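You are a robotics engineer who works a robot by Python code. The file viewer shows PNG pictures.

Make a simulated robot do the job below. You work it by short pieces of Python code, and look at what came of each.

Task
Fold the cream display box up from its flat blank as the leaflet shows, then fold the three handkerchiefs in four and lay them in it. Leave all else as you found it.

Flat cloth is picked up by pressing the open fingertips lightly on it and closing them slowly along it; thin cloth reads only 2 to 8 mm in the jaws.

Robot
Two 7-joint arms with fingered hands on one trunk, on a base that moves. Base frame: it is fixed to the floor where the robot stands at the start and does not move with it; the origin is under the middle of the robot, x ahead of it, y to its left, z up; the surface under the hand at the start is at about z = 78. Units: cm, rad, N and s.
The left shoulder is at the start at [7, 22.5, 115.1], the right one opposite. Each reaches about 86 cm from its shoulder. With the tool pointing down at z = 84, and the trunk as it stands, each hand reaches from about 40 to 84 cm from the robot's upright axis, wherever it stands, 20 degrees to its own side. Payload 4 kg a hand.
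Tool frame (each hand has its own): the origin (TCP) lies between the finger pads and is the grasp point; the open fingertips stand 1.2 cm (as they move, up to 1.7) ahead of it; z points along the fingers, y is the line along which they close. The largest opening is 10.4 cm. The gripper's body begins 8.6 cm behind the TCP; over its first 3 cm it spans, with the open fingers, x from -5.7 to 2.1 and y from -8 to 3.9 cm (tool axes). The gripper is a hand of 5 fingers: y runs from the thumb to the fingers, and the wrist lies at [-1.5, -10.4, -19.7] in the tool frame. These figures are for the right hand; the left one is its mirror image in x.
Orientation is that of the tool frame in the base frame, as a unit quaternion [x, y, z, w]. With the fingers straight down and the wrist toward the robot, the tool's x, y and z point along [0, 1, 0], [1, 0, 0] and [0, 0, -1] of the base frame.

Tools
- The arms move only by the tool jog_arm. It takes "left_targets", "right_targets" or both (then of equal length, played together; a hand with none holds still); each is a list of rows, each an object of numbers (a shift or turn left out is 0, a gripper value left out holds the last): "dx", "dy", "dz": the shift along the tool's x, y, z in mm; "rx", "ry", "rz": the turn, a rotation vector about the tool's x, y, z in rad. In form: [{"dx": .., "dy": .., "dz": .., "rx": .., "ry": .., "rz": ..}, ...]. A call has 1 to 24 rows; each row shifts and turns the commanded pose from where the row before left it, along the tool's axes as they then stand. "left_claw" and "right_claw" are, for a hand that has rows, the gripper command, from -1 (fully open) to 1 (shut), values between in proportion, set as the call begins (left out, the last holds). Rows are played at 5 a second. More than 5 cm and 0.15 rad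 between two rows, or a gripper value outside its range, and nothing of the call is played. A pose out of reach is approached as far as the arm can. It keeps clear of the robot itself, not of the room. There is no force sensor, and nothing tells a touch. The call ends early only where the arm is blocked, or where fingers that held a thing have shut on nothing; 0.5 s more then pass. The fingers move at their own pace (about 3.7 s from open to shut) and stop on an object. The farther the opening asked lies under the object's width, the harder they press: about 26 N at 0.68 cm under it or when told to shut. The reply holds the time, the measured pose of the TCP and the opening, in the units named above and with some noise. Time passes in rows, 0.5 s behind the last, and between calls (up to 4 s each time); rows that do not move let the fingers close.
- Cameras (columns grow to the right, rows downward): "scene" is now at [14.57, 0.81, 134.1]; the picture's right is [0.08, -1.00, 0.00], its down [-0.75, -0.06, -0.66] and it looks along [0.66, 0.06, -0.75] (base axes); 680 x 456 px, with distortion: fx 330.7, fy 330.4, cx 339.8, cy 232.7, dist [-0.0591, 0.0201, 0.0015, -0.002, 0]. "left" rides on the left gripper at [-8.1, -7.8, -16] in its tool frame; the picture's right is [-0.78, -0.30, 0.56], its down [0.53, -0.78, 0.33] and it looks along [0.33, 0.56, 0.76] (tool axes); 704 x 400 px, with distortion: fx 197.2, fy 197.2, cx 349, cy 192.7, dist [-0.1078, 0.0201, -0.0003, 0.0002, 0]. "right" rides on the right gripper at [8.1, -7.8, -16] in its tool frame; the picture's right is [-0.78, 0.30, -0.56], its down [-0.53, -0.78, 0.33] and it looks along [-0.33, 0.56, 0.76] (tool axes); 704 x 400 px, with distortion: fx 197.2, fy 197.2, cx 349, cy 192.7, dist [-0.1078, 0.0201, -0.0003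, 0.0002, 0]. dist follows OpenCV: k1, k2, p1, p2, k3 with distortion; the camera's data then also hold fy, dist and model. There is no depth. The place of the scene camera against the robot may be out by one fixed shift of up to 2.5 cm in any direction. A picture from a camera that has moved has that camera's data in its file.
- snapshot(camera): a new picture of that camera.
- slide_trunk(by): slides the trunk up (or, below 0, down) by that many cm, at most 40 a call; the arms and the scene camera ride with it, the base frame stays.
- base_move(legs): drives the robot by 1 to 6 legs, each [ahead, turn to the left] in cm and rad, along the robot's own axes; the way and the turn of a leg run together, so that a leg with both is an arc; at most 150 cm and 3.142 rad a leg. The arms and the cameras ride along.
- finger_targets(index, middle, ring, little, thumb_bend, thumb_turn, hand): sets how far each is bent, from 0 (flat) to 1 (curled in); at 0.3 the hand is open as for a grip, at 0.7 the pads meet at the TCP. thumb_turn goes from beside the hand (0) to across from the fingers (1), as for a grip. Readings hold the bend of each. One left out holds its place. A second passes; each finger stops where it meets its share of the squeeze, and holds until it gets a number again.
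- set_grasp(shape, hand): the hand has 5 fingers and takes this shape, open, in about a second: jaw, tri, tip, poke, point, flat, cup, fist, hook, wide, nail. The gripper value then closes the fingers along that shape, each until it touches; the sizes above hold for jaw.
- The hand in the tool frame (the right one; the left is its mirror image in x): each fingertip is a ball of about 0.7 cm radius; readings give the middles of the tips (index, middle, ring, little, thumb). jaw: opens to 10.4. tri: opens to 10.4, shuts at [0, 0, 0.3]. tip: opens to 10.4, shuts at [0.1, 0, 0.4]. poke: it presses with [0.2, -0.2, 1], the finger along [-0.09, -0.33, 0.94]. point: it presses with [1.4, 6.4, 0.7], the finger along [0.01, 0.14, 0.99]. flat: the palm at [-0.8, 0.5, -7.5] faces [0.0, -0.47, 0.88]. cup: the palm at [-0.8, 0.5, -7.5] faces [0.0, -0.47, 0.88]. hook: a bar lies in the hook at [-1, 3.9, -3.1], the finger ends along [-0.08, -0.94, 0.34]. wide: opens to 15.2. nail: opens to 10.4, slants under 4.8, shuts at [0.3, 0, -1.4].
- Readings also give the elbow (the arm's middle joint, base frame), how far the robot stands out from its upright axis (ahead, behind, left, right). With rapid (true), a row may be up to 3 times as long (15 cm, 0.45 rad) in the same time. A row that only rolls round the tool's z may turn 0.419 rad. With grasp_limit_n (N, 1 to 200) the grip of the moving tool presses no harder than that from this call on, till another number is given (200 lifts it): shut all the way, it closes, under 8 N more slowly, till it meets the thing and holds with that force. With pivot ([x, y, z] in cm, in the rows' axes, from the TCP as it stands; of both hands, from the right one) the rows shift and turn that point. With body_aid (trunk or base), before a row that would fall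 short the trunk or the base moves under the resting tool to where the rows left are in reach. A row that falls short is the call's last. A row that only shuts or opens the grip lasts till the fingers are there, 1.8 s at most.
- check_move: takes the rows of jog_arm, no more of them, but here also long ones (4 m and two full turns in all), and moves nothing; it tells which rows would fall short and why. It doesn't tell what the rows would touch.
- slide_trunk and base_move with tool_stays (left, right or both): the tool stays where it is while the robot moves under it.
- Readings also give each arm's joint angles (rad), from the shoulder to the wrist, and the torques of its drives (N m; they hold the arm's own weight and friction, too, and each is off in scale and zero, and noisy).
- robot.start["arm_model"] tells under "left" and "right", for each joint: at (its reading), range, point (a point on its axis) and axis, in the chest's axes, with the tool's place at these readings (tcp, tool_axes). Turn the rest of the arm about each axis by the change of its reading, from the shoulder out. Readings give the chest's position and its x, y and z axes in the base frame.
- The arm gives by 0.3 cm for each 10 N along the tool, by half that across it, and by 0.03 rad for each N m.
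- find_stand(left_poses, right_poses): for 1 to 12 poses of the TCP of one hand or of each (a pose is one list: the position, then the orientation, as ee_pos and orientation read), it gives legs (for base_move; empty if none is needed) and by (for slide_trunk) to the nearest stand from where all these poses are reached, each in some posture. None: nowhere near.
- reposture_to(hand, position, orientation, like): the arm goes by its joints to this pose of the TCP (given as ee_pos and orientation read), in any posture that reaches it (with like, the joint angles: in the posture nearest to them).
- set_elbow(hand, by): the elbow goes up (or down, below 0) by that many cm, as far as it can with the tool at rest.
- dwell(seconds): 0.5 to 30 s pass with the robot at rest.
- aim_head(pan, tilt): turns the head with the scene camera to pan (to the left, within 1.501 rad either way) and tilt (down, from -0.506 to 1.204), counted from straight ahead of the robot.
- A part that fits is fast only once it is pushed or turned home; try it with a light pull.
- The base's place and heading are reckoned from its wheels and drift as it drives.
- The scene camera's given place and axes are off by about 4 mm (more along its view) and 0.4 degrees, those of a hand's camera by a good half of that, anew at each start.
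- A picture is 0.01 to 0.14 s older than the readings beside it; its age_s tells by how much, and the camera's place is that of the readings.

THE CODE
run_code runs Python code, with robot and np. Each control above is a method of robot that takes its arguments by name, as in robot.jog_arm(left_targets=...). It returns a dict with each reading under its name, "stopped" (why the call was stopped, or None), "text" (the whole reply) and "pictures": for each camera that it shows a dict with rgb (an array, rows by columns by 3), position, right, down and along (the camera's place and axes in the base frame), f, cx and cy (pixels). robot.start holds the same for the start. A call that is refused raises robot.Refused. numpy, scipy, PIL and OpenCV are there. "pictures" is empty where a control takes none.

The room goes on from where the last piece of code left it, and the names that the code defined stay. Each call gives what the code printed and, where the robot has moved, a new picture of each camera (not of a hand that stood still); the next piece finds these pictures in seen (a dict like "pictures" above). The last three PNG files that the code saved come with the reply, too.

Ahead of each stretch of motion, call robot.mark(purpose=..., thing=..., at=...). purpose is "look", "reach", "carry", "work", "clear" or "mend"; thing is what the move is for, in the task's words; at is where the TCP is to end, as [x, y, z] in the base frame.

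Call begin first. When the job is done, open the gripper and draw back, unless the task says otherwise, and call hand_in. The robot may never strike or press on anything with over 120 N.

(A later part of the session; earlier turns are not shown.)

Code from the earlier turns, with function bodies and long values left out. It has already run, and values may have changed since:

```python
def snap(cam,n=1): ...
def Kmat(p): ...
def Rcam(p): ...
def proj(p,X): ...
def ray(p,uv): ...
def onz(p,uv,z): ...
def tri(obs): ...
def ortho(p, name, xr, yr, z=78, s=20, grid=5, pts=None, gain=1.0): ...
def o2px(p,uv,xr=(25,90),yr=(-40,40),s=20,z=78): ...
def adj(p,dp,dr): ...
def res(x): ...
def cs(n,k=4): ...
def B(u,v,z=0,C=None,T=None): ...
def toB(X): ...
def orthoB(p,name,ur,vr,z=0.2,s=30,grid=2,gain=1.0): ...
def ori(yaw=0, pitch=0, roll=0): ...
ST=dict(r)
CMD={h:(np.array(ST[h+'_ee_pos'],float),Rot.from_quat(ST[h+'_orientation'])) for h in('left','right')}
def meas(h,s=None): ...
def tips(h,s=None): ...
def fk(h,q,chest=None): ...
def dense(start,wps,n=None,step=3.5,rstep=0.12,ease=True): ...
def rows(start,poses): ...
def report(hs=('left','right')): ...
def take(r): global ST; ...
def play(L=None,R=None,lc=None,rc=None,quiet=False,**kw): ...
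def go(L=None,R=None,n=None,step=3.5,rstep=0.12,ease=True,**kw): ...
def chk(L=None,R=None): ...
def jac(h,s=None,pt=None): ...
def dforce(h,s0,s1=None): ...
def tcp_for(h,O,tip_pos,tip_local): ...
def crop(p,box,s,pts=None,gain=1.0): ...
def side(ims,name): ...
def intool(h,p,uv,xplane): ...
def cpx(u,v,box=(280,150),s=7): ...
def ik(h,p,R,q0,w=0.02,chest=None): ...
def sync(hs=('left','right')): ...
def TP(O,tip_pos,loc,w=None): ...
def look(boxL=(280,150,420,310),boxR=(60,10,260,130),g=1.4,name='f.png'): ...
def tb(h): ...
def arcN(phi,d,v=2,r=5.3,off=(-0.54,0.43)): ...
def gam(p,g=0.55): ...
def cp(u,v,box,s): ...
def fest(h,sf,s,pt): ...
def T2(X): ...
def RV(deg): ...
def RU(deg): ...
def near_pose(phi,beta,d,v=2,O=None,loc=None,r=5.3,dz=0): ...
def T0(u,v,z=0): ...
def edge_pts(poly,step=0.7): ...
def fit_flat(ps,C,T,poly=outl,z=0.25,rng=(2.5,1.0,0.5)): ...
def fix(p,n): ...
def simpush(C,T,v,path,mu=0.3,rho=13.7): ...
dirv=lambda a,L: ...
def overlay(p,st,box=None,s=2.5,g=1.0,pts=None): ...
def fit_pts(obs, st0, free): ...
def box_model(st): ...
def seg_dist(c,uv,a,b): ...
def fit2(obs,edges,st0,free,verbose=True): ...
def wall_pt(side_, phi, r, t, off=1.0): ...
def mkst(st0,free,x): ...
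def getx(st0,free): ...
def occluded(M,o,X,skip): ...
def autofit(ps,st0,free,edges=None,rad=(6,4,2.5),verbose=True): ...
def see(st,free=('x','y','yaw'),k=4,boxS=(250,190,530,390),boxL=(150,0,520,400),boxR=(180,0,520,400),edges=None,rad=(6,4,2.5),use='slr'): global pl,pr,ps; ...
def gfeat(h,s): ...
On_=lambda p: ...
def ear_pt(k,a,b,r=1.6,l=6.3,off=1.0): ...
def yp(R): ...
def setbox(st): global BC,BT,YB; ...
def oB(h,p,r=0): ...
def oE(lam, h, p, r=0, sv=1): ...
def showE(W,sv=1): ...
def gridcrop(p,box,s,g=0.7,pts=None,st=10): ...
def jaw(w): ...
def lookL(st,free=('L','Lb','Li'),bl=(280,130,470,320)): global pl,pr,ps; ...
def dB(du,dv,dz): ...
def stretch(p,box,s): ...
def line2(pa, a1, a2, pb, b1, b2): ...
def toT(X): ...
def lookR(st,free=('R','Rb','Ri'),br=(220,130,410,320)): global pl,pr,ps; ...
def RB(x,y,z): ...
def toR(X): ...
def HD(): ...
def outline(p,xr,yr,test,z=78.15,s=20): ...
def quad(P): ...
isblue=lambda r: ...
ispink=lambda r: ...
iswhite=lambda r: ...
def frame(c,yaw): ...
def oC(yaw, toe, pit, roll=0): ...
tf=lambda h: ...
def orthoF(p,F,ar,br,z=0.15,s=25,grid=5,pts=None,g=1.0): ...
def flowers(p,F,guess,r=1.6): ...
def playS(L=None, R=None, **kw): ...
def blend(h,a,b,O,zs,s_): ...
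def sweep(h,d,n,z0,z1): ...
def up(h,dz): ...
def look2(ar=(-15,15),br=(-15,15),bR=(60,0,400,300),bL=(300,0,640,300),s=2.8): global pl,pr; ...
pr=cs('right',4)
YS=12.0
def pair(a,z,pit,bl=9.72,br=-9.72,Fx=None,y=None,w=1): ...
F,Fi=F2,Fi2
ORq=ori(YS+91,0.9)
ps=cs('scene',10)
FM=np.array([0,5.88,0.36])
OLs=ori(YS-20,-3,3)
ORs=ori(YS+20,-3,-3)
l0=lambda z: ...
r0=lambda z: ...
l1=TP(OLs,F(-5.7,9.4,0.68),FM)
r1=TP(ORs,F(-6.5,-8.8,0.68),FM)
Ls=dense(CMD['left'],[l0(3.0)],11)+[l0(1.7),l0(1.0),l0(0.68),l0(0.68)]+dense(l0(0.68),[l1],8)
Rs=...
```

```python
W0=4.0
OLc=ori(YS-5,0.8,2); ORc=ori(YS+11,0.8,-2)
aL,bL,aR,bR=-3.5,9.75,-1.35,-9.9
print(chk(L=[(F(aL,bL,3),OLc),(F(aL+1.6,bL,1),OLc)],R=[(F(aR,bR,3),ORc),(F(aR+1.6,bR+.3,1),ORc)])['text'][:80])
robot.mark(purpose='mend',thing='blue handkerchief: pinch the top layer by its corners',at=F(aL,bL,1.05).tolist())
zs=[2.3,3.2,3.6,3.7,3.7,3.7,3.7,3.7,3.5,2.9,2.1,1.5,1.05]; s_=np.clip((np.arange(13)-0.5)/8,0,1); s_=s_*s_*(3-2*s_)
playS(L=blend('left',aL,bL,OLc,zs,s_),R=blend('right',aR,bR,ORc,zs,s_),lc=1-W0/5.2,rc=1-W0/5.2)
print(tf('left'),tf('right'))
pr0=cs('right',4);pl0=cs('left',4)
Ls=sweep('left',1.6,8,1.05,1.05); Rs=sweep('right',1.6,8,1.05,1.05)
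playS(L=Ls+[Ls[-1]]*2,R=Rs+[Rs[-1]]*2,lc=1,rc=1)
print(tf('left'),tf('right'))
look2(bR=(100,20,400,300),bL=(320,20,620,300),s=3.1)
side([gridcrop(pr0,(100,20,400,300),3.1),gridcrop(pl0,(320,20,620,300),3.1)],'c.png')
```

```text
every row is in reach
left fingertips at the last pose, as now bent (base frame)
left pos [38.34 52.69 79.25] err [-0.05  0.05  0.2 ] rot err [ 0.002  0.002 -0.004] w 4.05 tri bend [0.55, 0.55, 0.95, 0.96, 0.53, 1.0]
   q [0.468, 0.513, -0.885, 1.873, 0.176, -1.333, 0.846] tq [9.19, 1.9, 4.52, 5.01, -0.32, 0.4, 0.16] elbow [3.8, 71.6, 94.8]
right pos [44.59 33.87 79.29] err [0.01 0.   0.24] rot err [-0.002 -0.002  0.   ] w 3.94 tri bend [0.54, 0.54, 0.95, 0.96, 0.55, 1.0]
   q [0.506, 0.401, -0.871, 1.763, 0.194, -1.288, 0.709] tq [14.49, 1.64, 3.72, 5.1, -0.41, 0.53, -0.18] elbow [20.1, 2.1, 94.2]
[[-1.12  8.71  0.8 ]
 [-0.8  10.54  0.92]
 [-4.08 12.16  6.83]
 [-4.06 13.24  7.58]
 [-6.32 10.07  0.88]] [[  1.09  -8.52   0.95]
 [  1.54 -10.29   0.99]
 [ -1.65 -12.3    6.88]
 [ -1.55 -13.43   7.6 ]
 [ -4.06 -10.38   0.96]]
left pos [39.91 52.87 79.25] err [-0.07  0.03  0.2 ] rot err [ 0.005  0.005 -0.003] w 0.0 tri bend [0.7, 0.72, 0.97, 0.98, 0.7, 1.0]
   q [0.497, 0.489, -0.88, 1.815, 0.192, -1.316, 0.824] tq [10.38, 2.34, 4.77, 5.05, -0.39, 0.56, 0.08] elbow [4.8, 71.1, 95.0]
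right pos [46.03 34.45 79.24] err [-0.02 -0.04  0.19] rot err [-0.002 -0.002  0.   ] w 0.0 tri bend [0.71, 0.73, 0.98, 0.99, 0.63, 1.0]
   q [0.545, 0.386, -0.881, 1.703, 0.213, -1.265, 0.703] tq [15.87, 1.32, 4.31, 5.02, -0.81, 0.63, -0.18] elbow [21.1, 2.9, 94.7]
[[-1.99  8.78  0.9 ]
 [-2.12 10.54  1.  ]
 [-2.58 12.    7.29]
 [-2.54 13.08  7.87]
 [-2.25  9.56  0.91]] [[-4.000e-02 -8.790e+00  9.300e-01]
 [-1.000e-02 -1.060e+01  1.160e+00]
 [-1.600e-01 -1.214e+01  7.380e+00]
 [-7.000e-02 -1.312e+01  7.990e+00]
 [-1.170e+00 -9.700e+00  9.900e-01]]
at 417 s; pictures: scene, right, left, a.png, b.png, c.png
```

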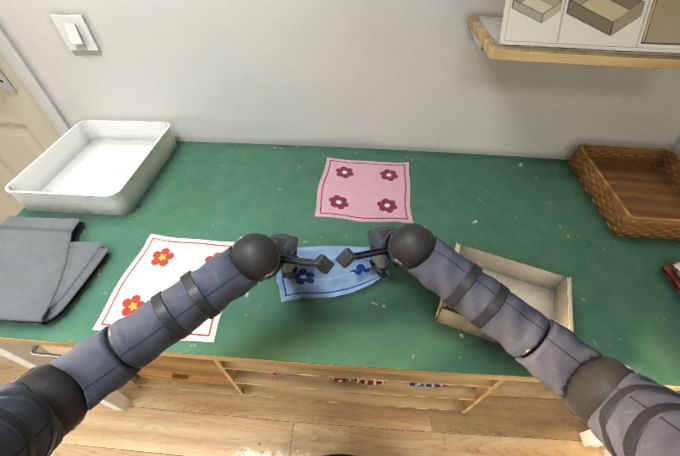

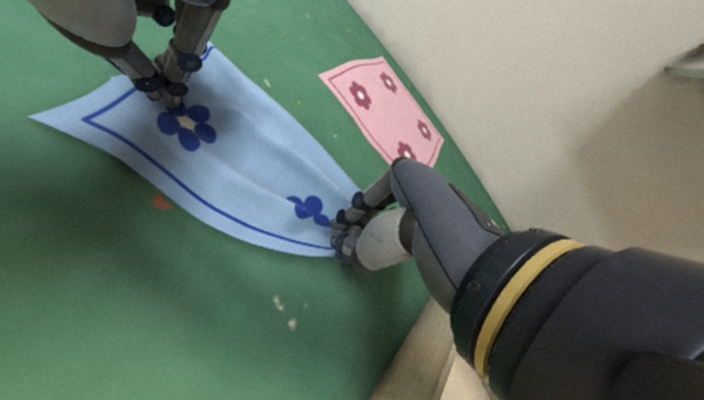

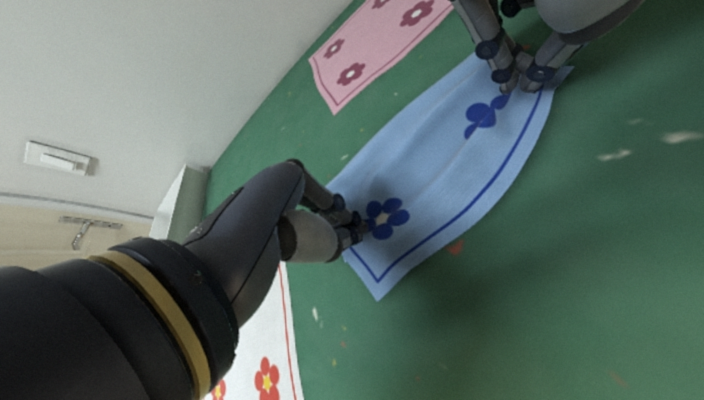

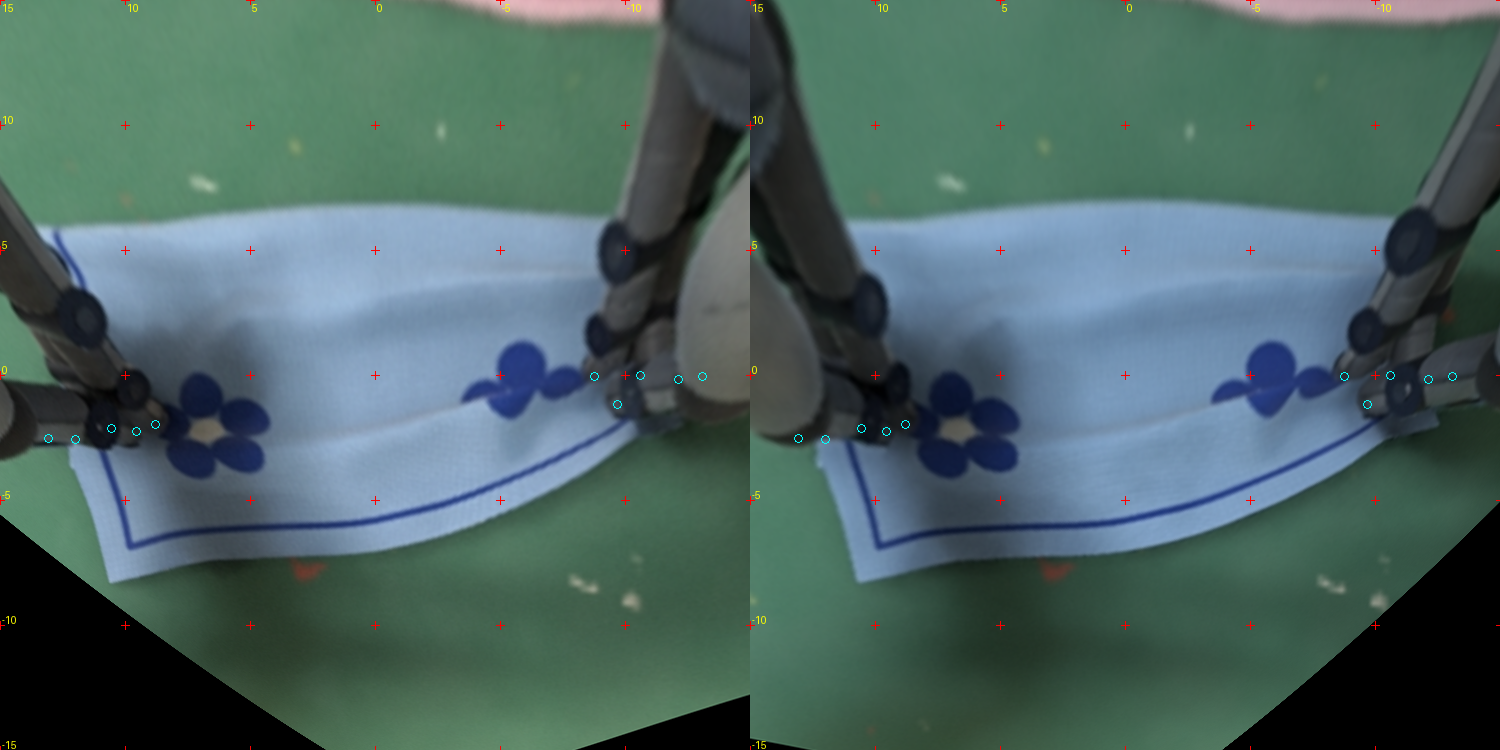

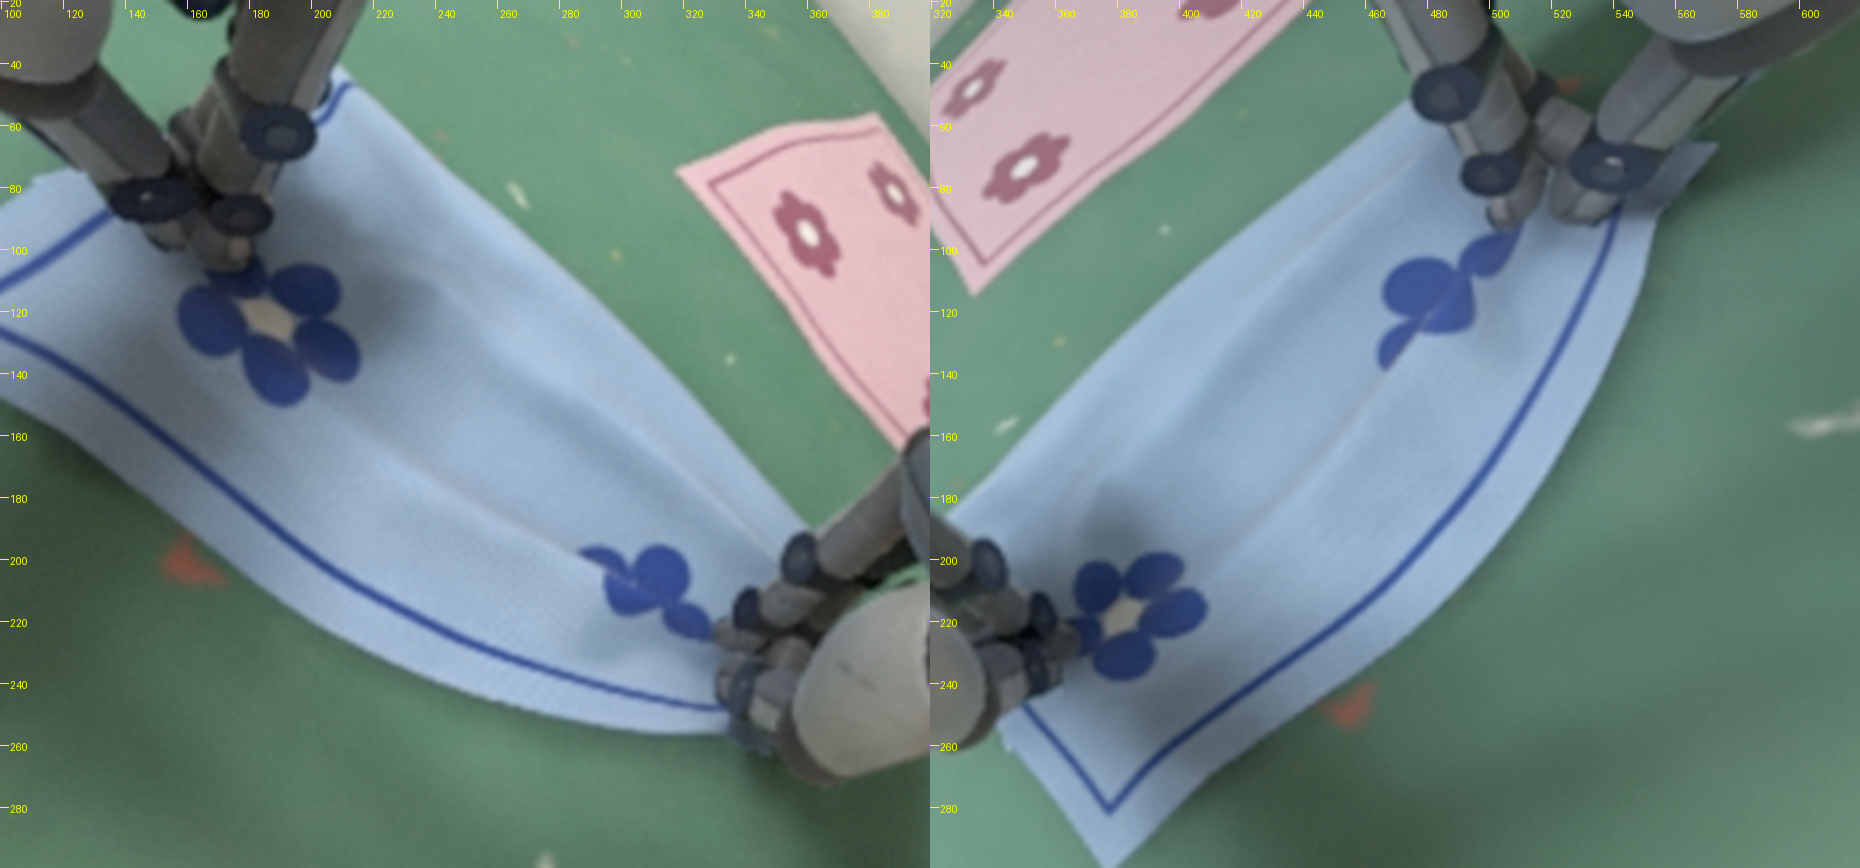

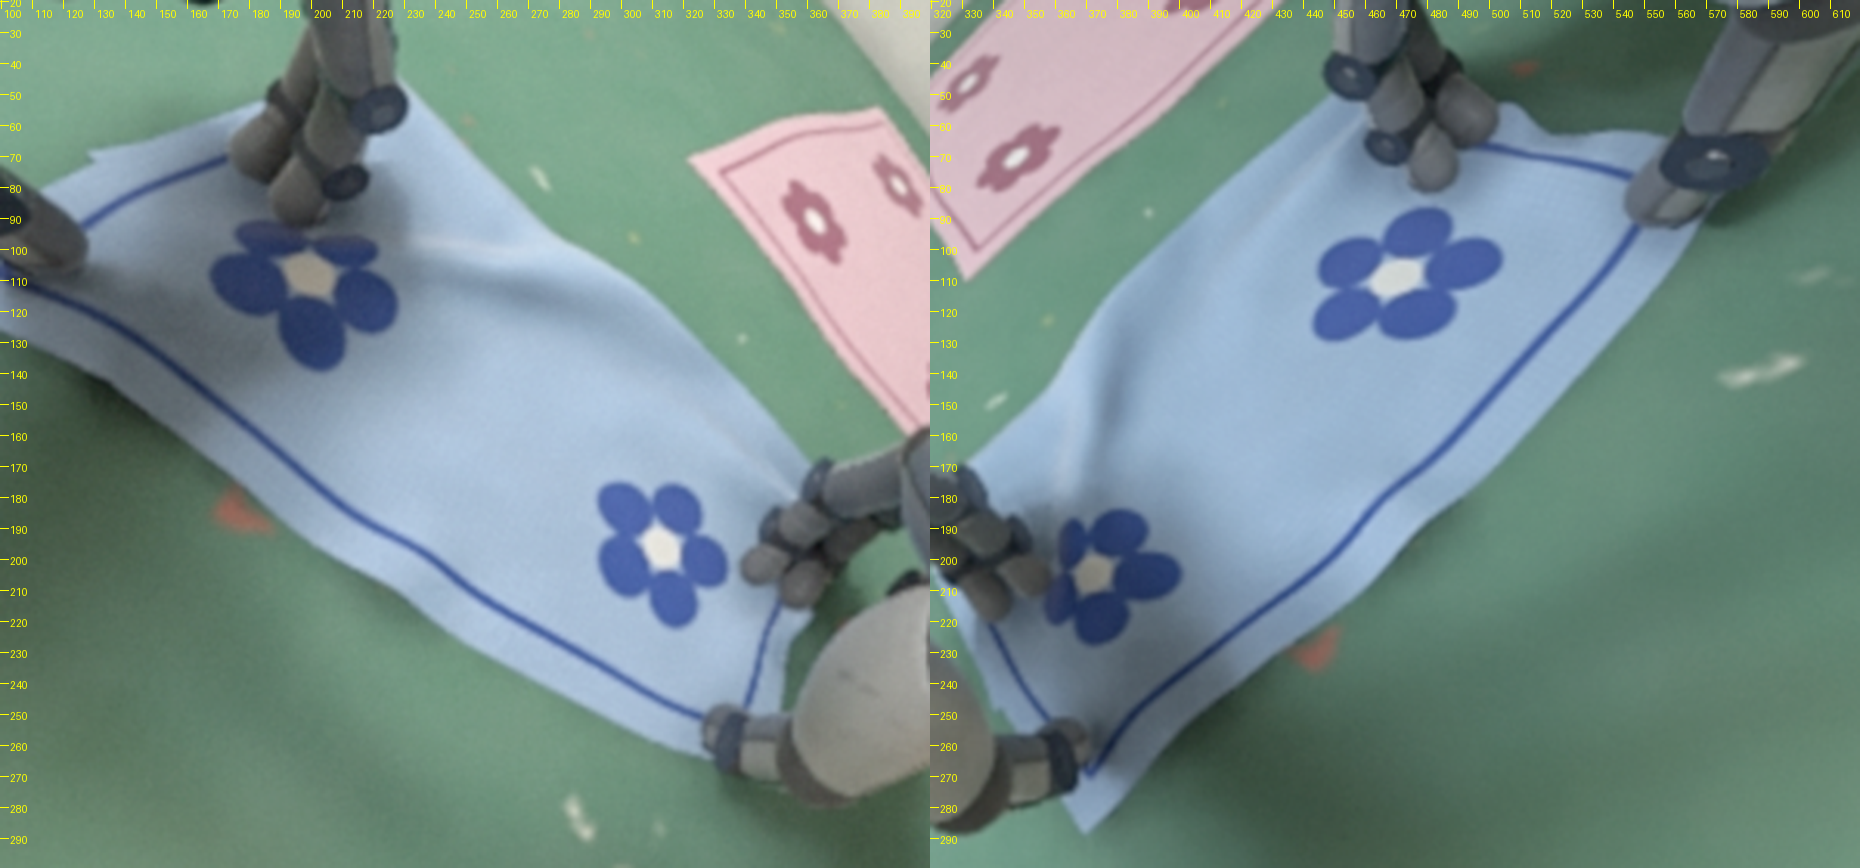

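```python
OLc=ori(YS-8,0.8,2); aL,bL=-6.2,9.0
print(chk(L=[(F(aL,bL,3),OLc),(F(aL+1.6,bL-.2,1),OLc)])['text'][:80])
robot.mark(purpose='mend',thing='blue handkerchief: pinch the top layer by its left corner',at=F(aL,bL,1.05).tolist())
zs=[2.0,2.8,3.0,3.0,3.0,3.0,2.7,2.0,1.4,1.0]; s_=np.clip((np.arange(10))/6,0,1); s_=s_*s_*(3-2*s_)
playS(L=blend('left',aL,bL,OLc,zs,s_),lc=1-3.9/5.2)
print(tf('left'))
pr0=cs('right',4);pl0=cs('left',4)
Ls=sweep('left',1.6,8,1.0,1.0)
playS(L=Ls+[Ls[-1]]*2,lc=1)
print(tf('left'))
cs('left',3);pr=cs('right',5);pl=cs('left',5)
side([gridcrop(pr0,(0,20,240,200),3.9),gridcrop(pr,(0,20,240,200),3.9)],'c.png')
side([gridcrop(pl0,(300,160,460,320),5.5),gridcrop(pl,(300,160,460,320),5.5)],'b.png')
```

```text
every row is in reach
left fingertips at the last pose, as now bent (base frame)
left pos [35.89 51.4  79.23] err [-0.01  0.05  0.23] rot err [ 0.004 -0.001  0.005] w 4.02 tri bend [0.55, 0.55, 0.95, 0.96, 0.54, 1.0]
   q [0.429, 0.543, -0.913, 1.955, 0.157, -1.34, 0.857] tq [8.48, 2.5, 4.39, 4.22, -0.36, 0.48, 0.12] elbow [2.5, 72.2, 94.7]
[[-3.68  7.78  0.85]
 [-3.45  9.61  0.9 ]
 [-6.71 11.42  6.93]
 [-6.62 12.58  7.56]
 [-9.    9.39  0.86]]
left pos [37.39 51.49 79.14] err [-0.11  0.03  0.14] rot err [0.001 0.001 0.002] w 0.19 tri bend [0.72, 0.73, 0.96, 0.98, 0.62, 1.0]
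   q [0.459, 0.52, -0.908, 1.902, 0.18, -1.325, 0.834] tq [10.02, 1.63, 4.8, 5.11, -0.55, 0.55, 0.12] elbow [3.5, 71.7, 94.7]
[[-5.4   8.18  1.04]
 [-5.08  9.97  1.04]
 [-5.08 11.19  7.03]
 [-5.18 12.35  7.68]
 [-6.16  9.01  1.  ]]
at 422 s; pictures: scene, left, c.png, b.png
```

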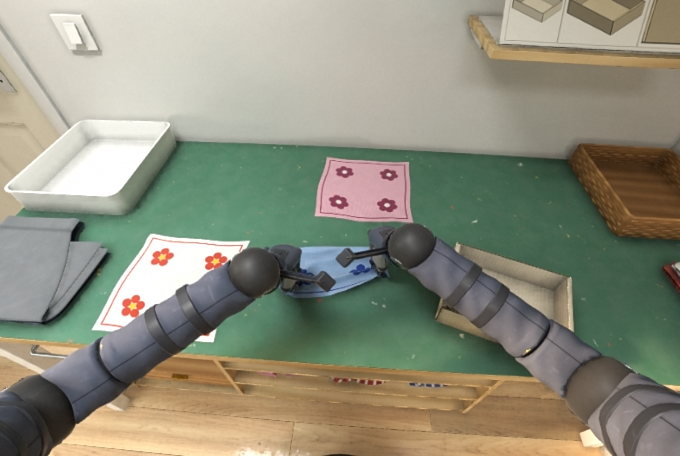

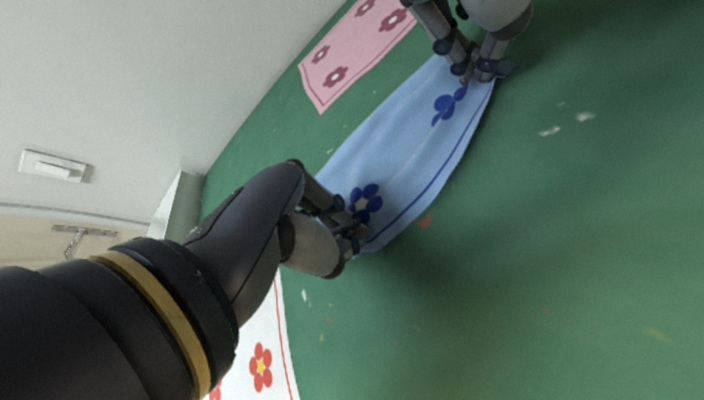

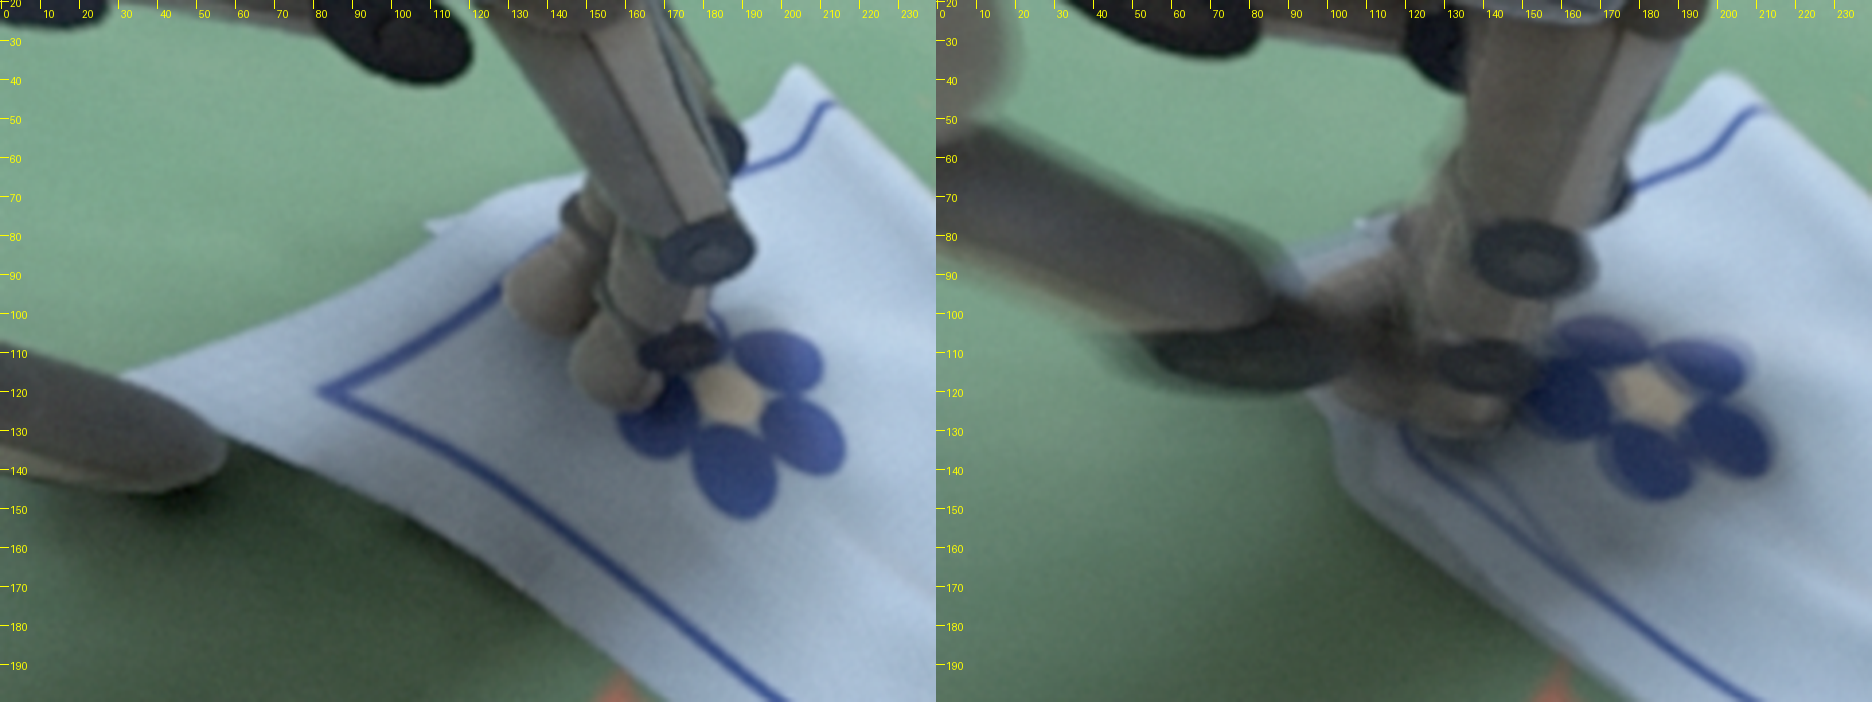

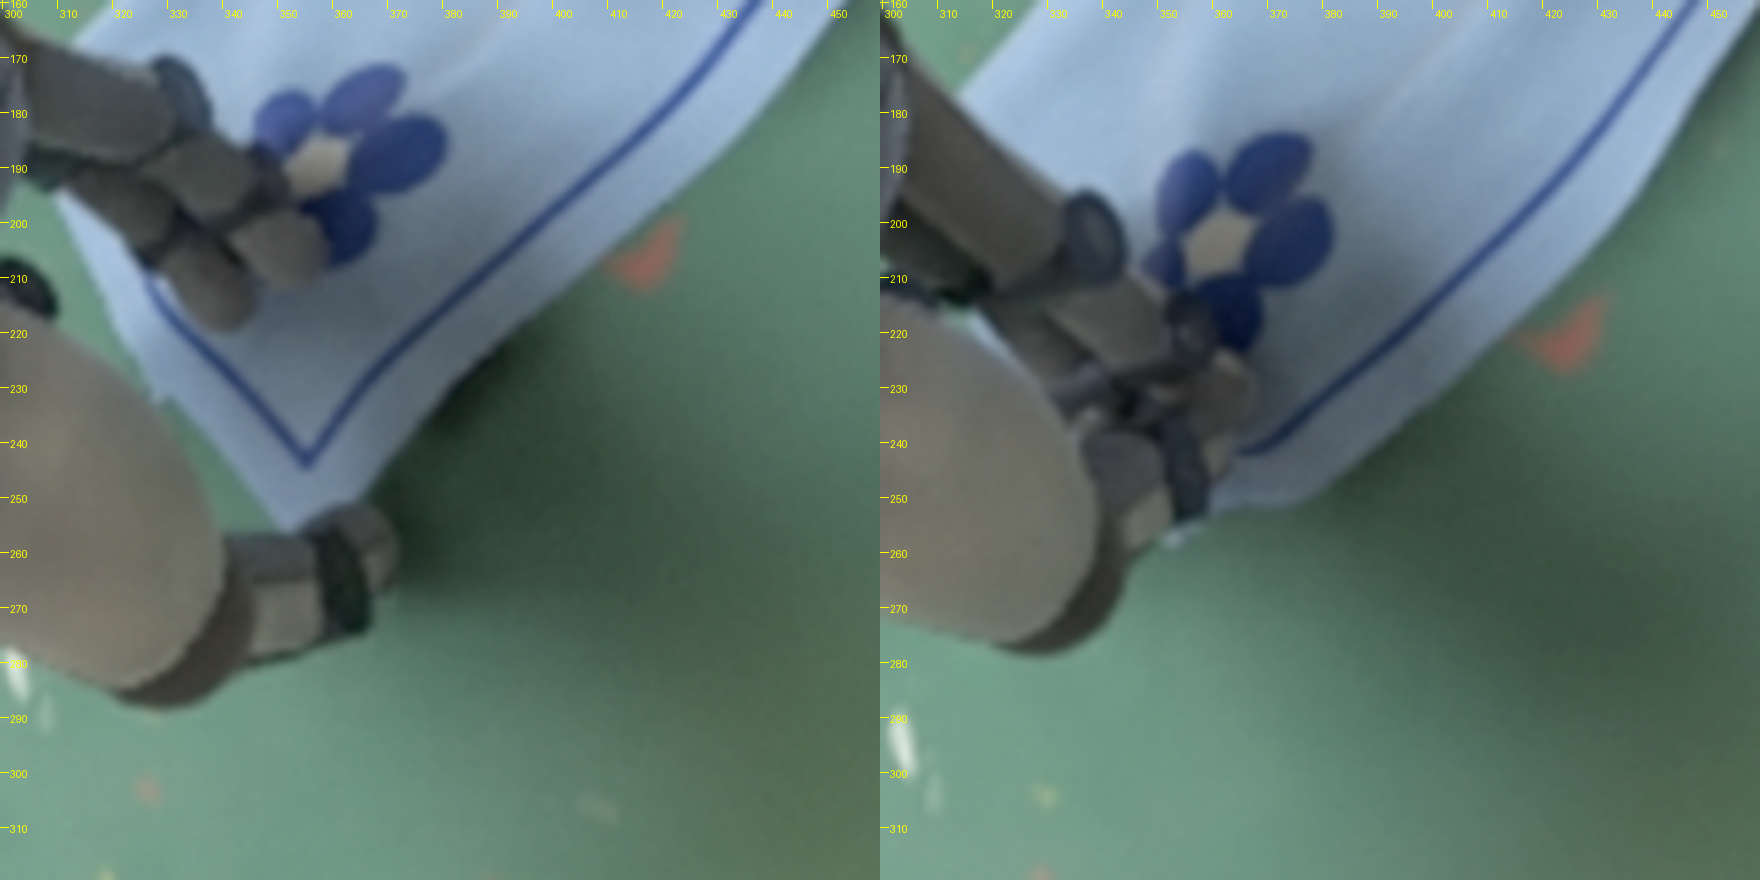

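```python
print(Fi(CMD['left'][0]).round(2),Fi(CMD['right'][0]).round(2))
Le=(F(-3.0,9.6,5.0),CMD['left'][1]); Re=(F(0.5,-10.0,4.5),CMD['right'][1])
robot.mark(purpose='mend',thing='blue handkerchief: lift it open by two corners',at=Le[0].tolist())
playS(L=dense(CMD['left'],[Le],5),R=dense(CMD['right'],[Re],5))
print(ST['left_fingertips'],ST['right_fingertips'])
look2(bR=(40,0,400,340),bL=(280,0,640,340),s=2.6)
```

```text
[-4.62  8.78  1.  ] [ 0.22 -9.59  1.05]
left pos [38.88 52.61 83.11] err [-0.03  0.01  0.11] rot err [0.001 0.001 0.002] w 0.0 tri bend [0.71, 0.76, 1.0, 1.0, 0.68, 1.0]
   q [0.527, 0.525, -0.859, 1.934, 0.264, -1.401, 0.789] tq [11.69, 1.48, 5.45, 5.59, -0.48, 0.49, 0.13] elbow [5.1, 72.3, 95.9]
right pos [46.4  34.08 82.64] err [-0.01 -0.07  0.14] rot err [-0.002 -0.002  0.   ] w 0.0 tri bend [0.71, 0.73, 1.0, 1.0, 0.64, 1.0]
   q [0.583, 0.396, -0.85, 1.766, 0.26, -1.349, 0.682] tq [16.72, 1.56, 4.58, 5.18, -0.58, 0.58, -0.19] elbow [22.1, 2.7, 95.4]
[[-0.82, 0.13, 0.27], [1.1, -1.1, -0.53], [2.56, -0.52, -6.61], [3.66, -0.62, -7.0], [-0.09, -0.38, -0.07]] [[0.88, -0.07, 0.28], [-0.82, -0.49, 0.24], [-2.48, -0.4, -6.65], [-3.72, -0.52, -7.1], [0.23, -1.15, 0.24]]
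at 424 s; pictures: scene, right, left, a.png, b.png
```

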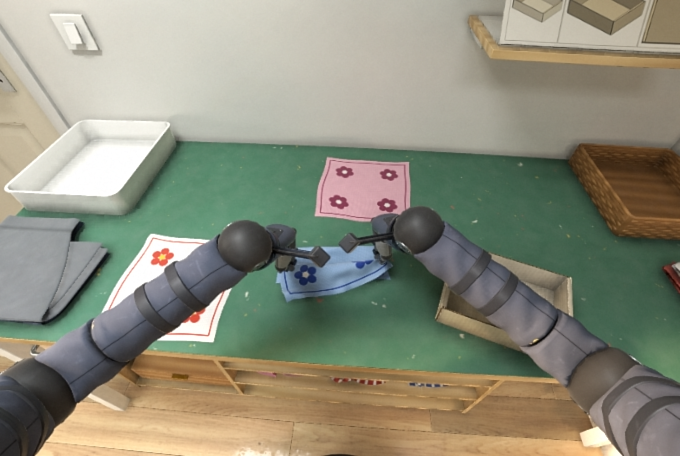

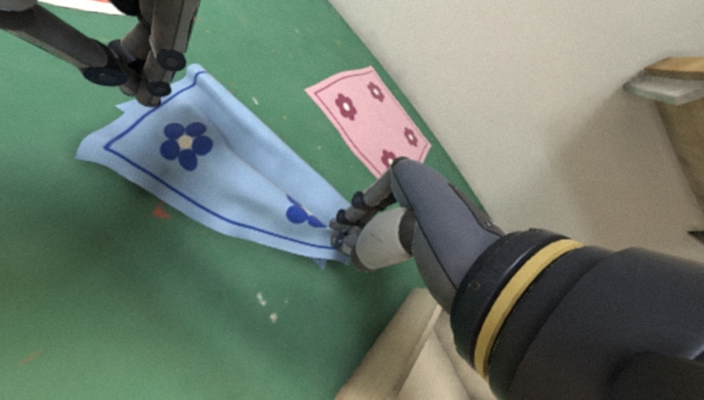

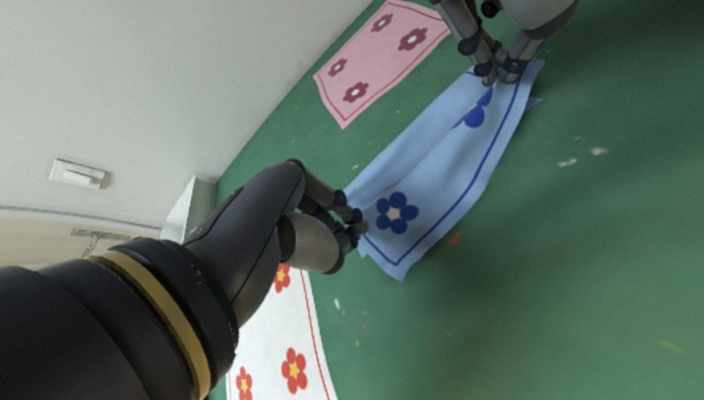

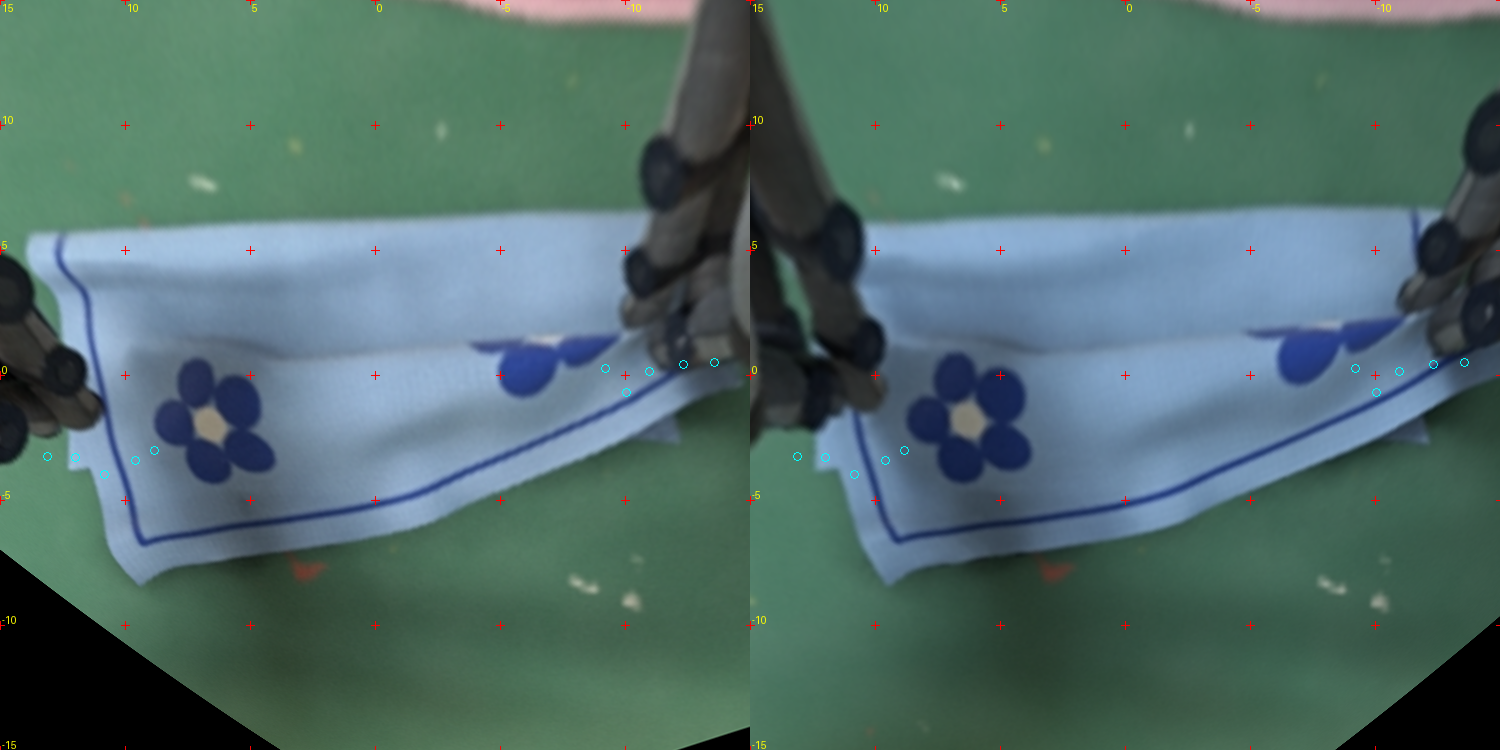

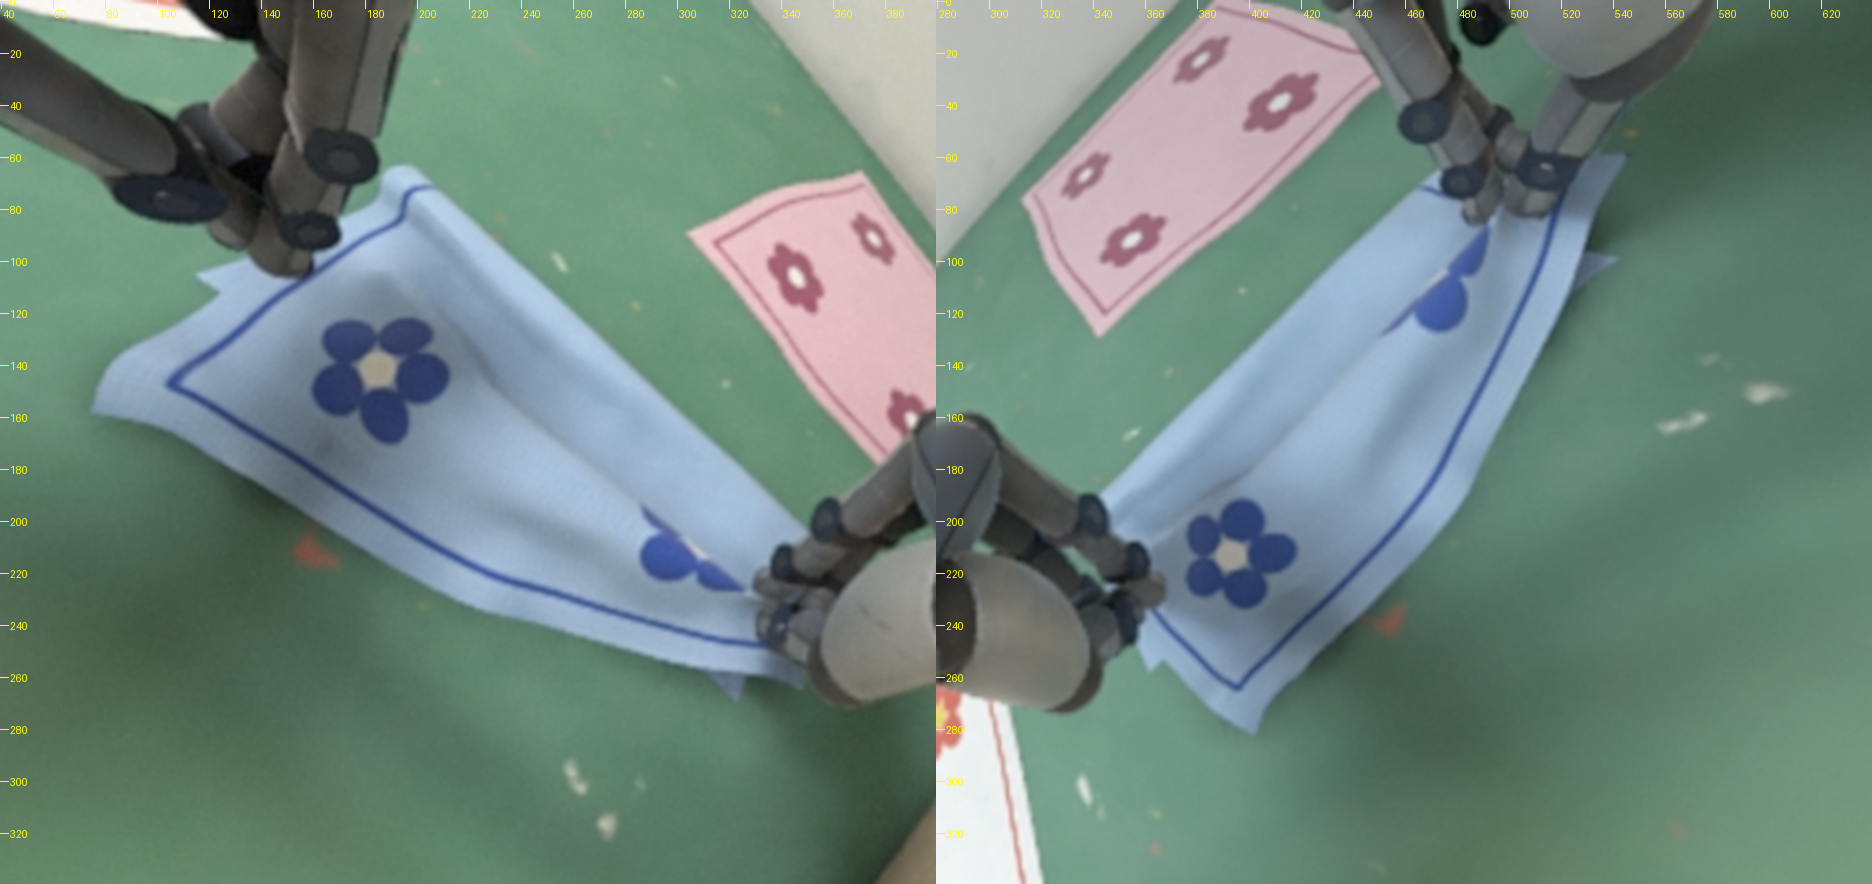

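```python
Re=(F(1.0,-8.6,11.5),ori(YS+14,0.8,-2)); Le=(F(-3.5,12.0,6.0),ori(YS-12,0.8,2))
print(chk(L=[Le],R=[Re])['text'][:60])
robot.mark(purpose='mend',thing='blue handkerchief: raise the held corner',at=Re[0].tolist())
playS(L=dense(CMD['left'],[Le],8),R=dense(CMD['right'],[Re],8),lc=1-4.2/5.2)
look2(bR=(40,0,400,340),bL=(280,0,640,340),s=2.6)
ps=cs('scene',8); gridcrop(ps,(265,205,415,315),10,0.8).save('c.png')
```

```text
every row is in reach
left fingertips at the last pose, as n
left pos [37.87 54.86 84.09] err [-0.05  0.02  0.09] rot err [0.003 0.001 0.003] w 4.29 tri bend [0.54, 0.54, 0.95, 0.96, 0.52, 1.0]
   q [0.517, 0.62, -0.824, 1.986, 0.356, -1.351, 0.714] tq [11.13, 3.58, 5.97, 5.52, -0.37, 0.53, 0.18] elbow [3.6, 74.7, 97.2]
right pos [46.54 35.55 89.71] err [-0.07 -0.08  0.21] rot err [-0.    -0.006  0.   ] w 0.0 tri bend [0.71, 0.73, 1.0, 1.0, 0.64, 1.0]
   q [0.695, 0.365, -0.812, 1.84, 0.358, -1.504, 0.625] tq [17.26, 0.5, 4.94, 4.25, -0.61, 0.67, -0.18] elbow [24.8, 4.2, 97.4]
at 428 s; pictures: scene, right, left, a.png, b.png, c.png
```

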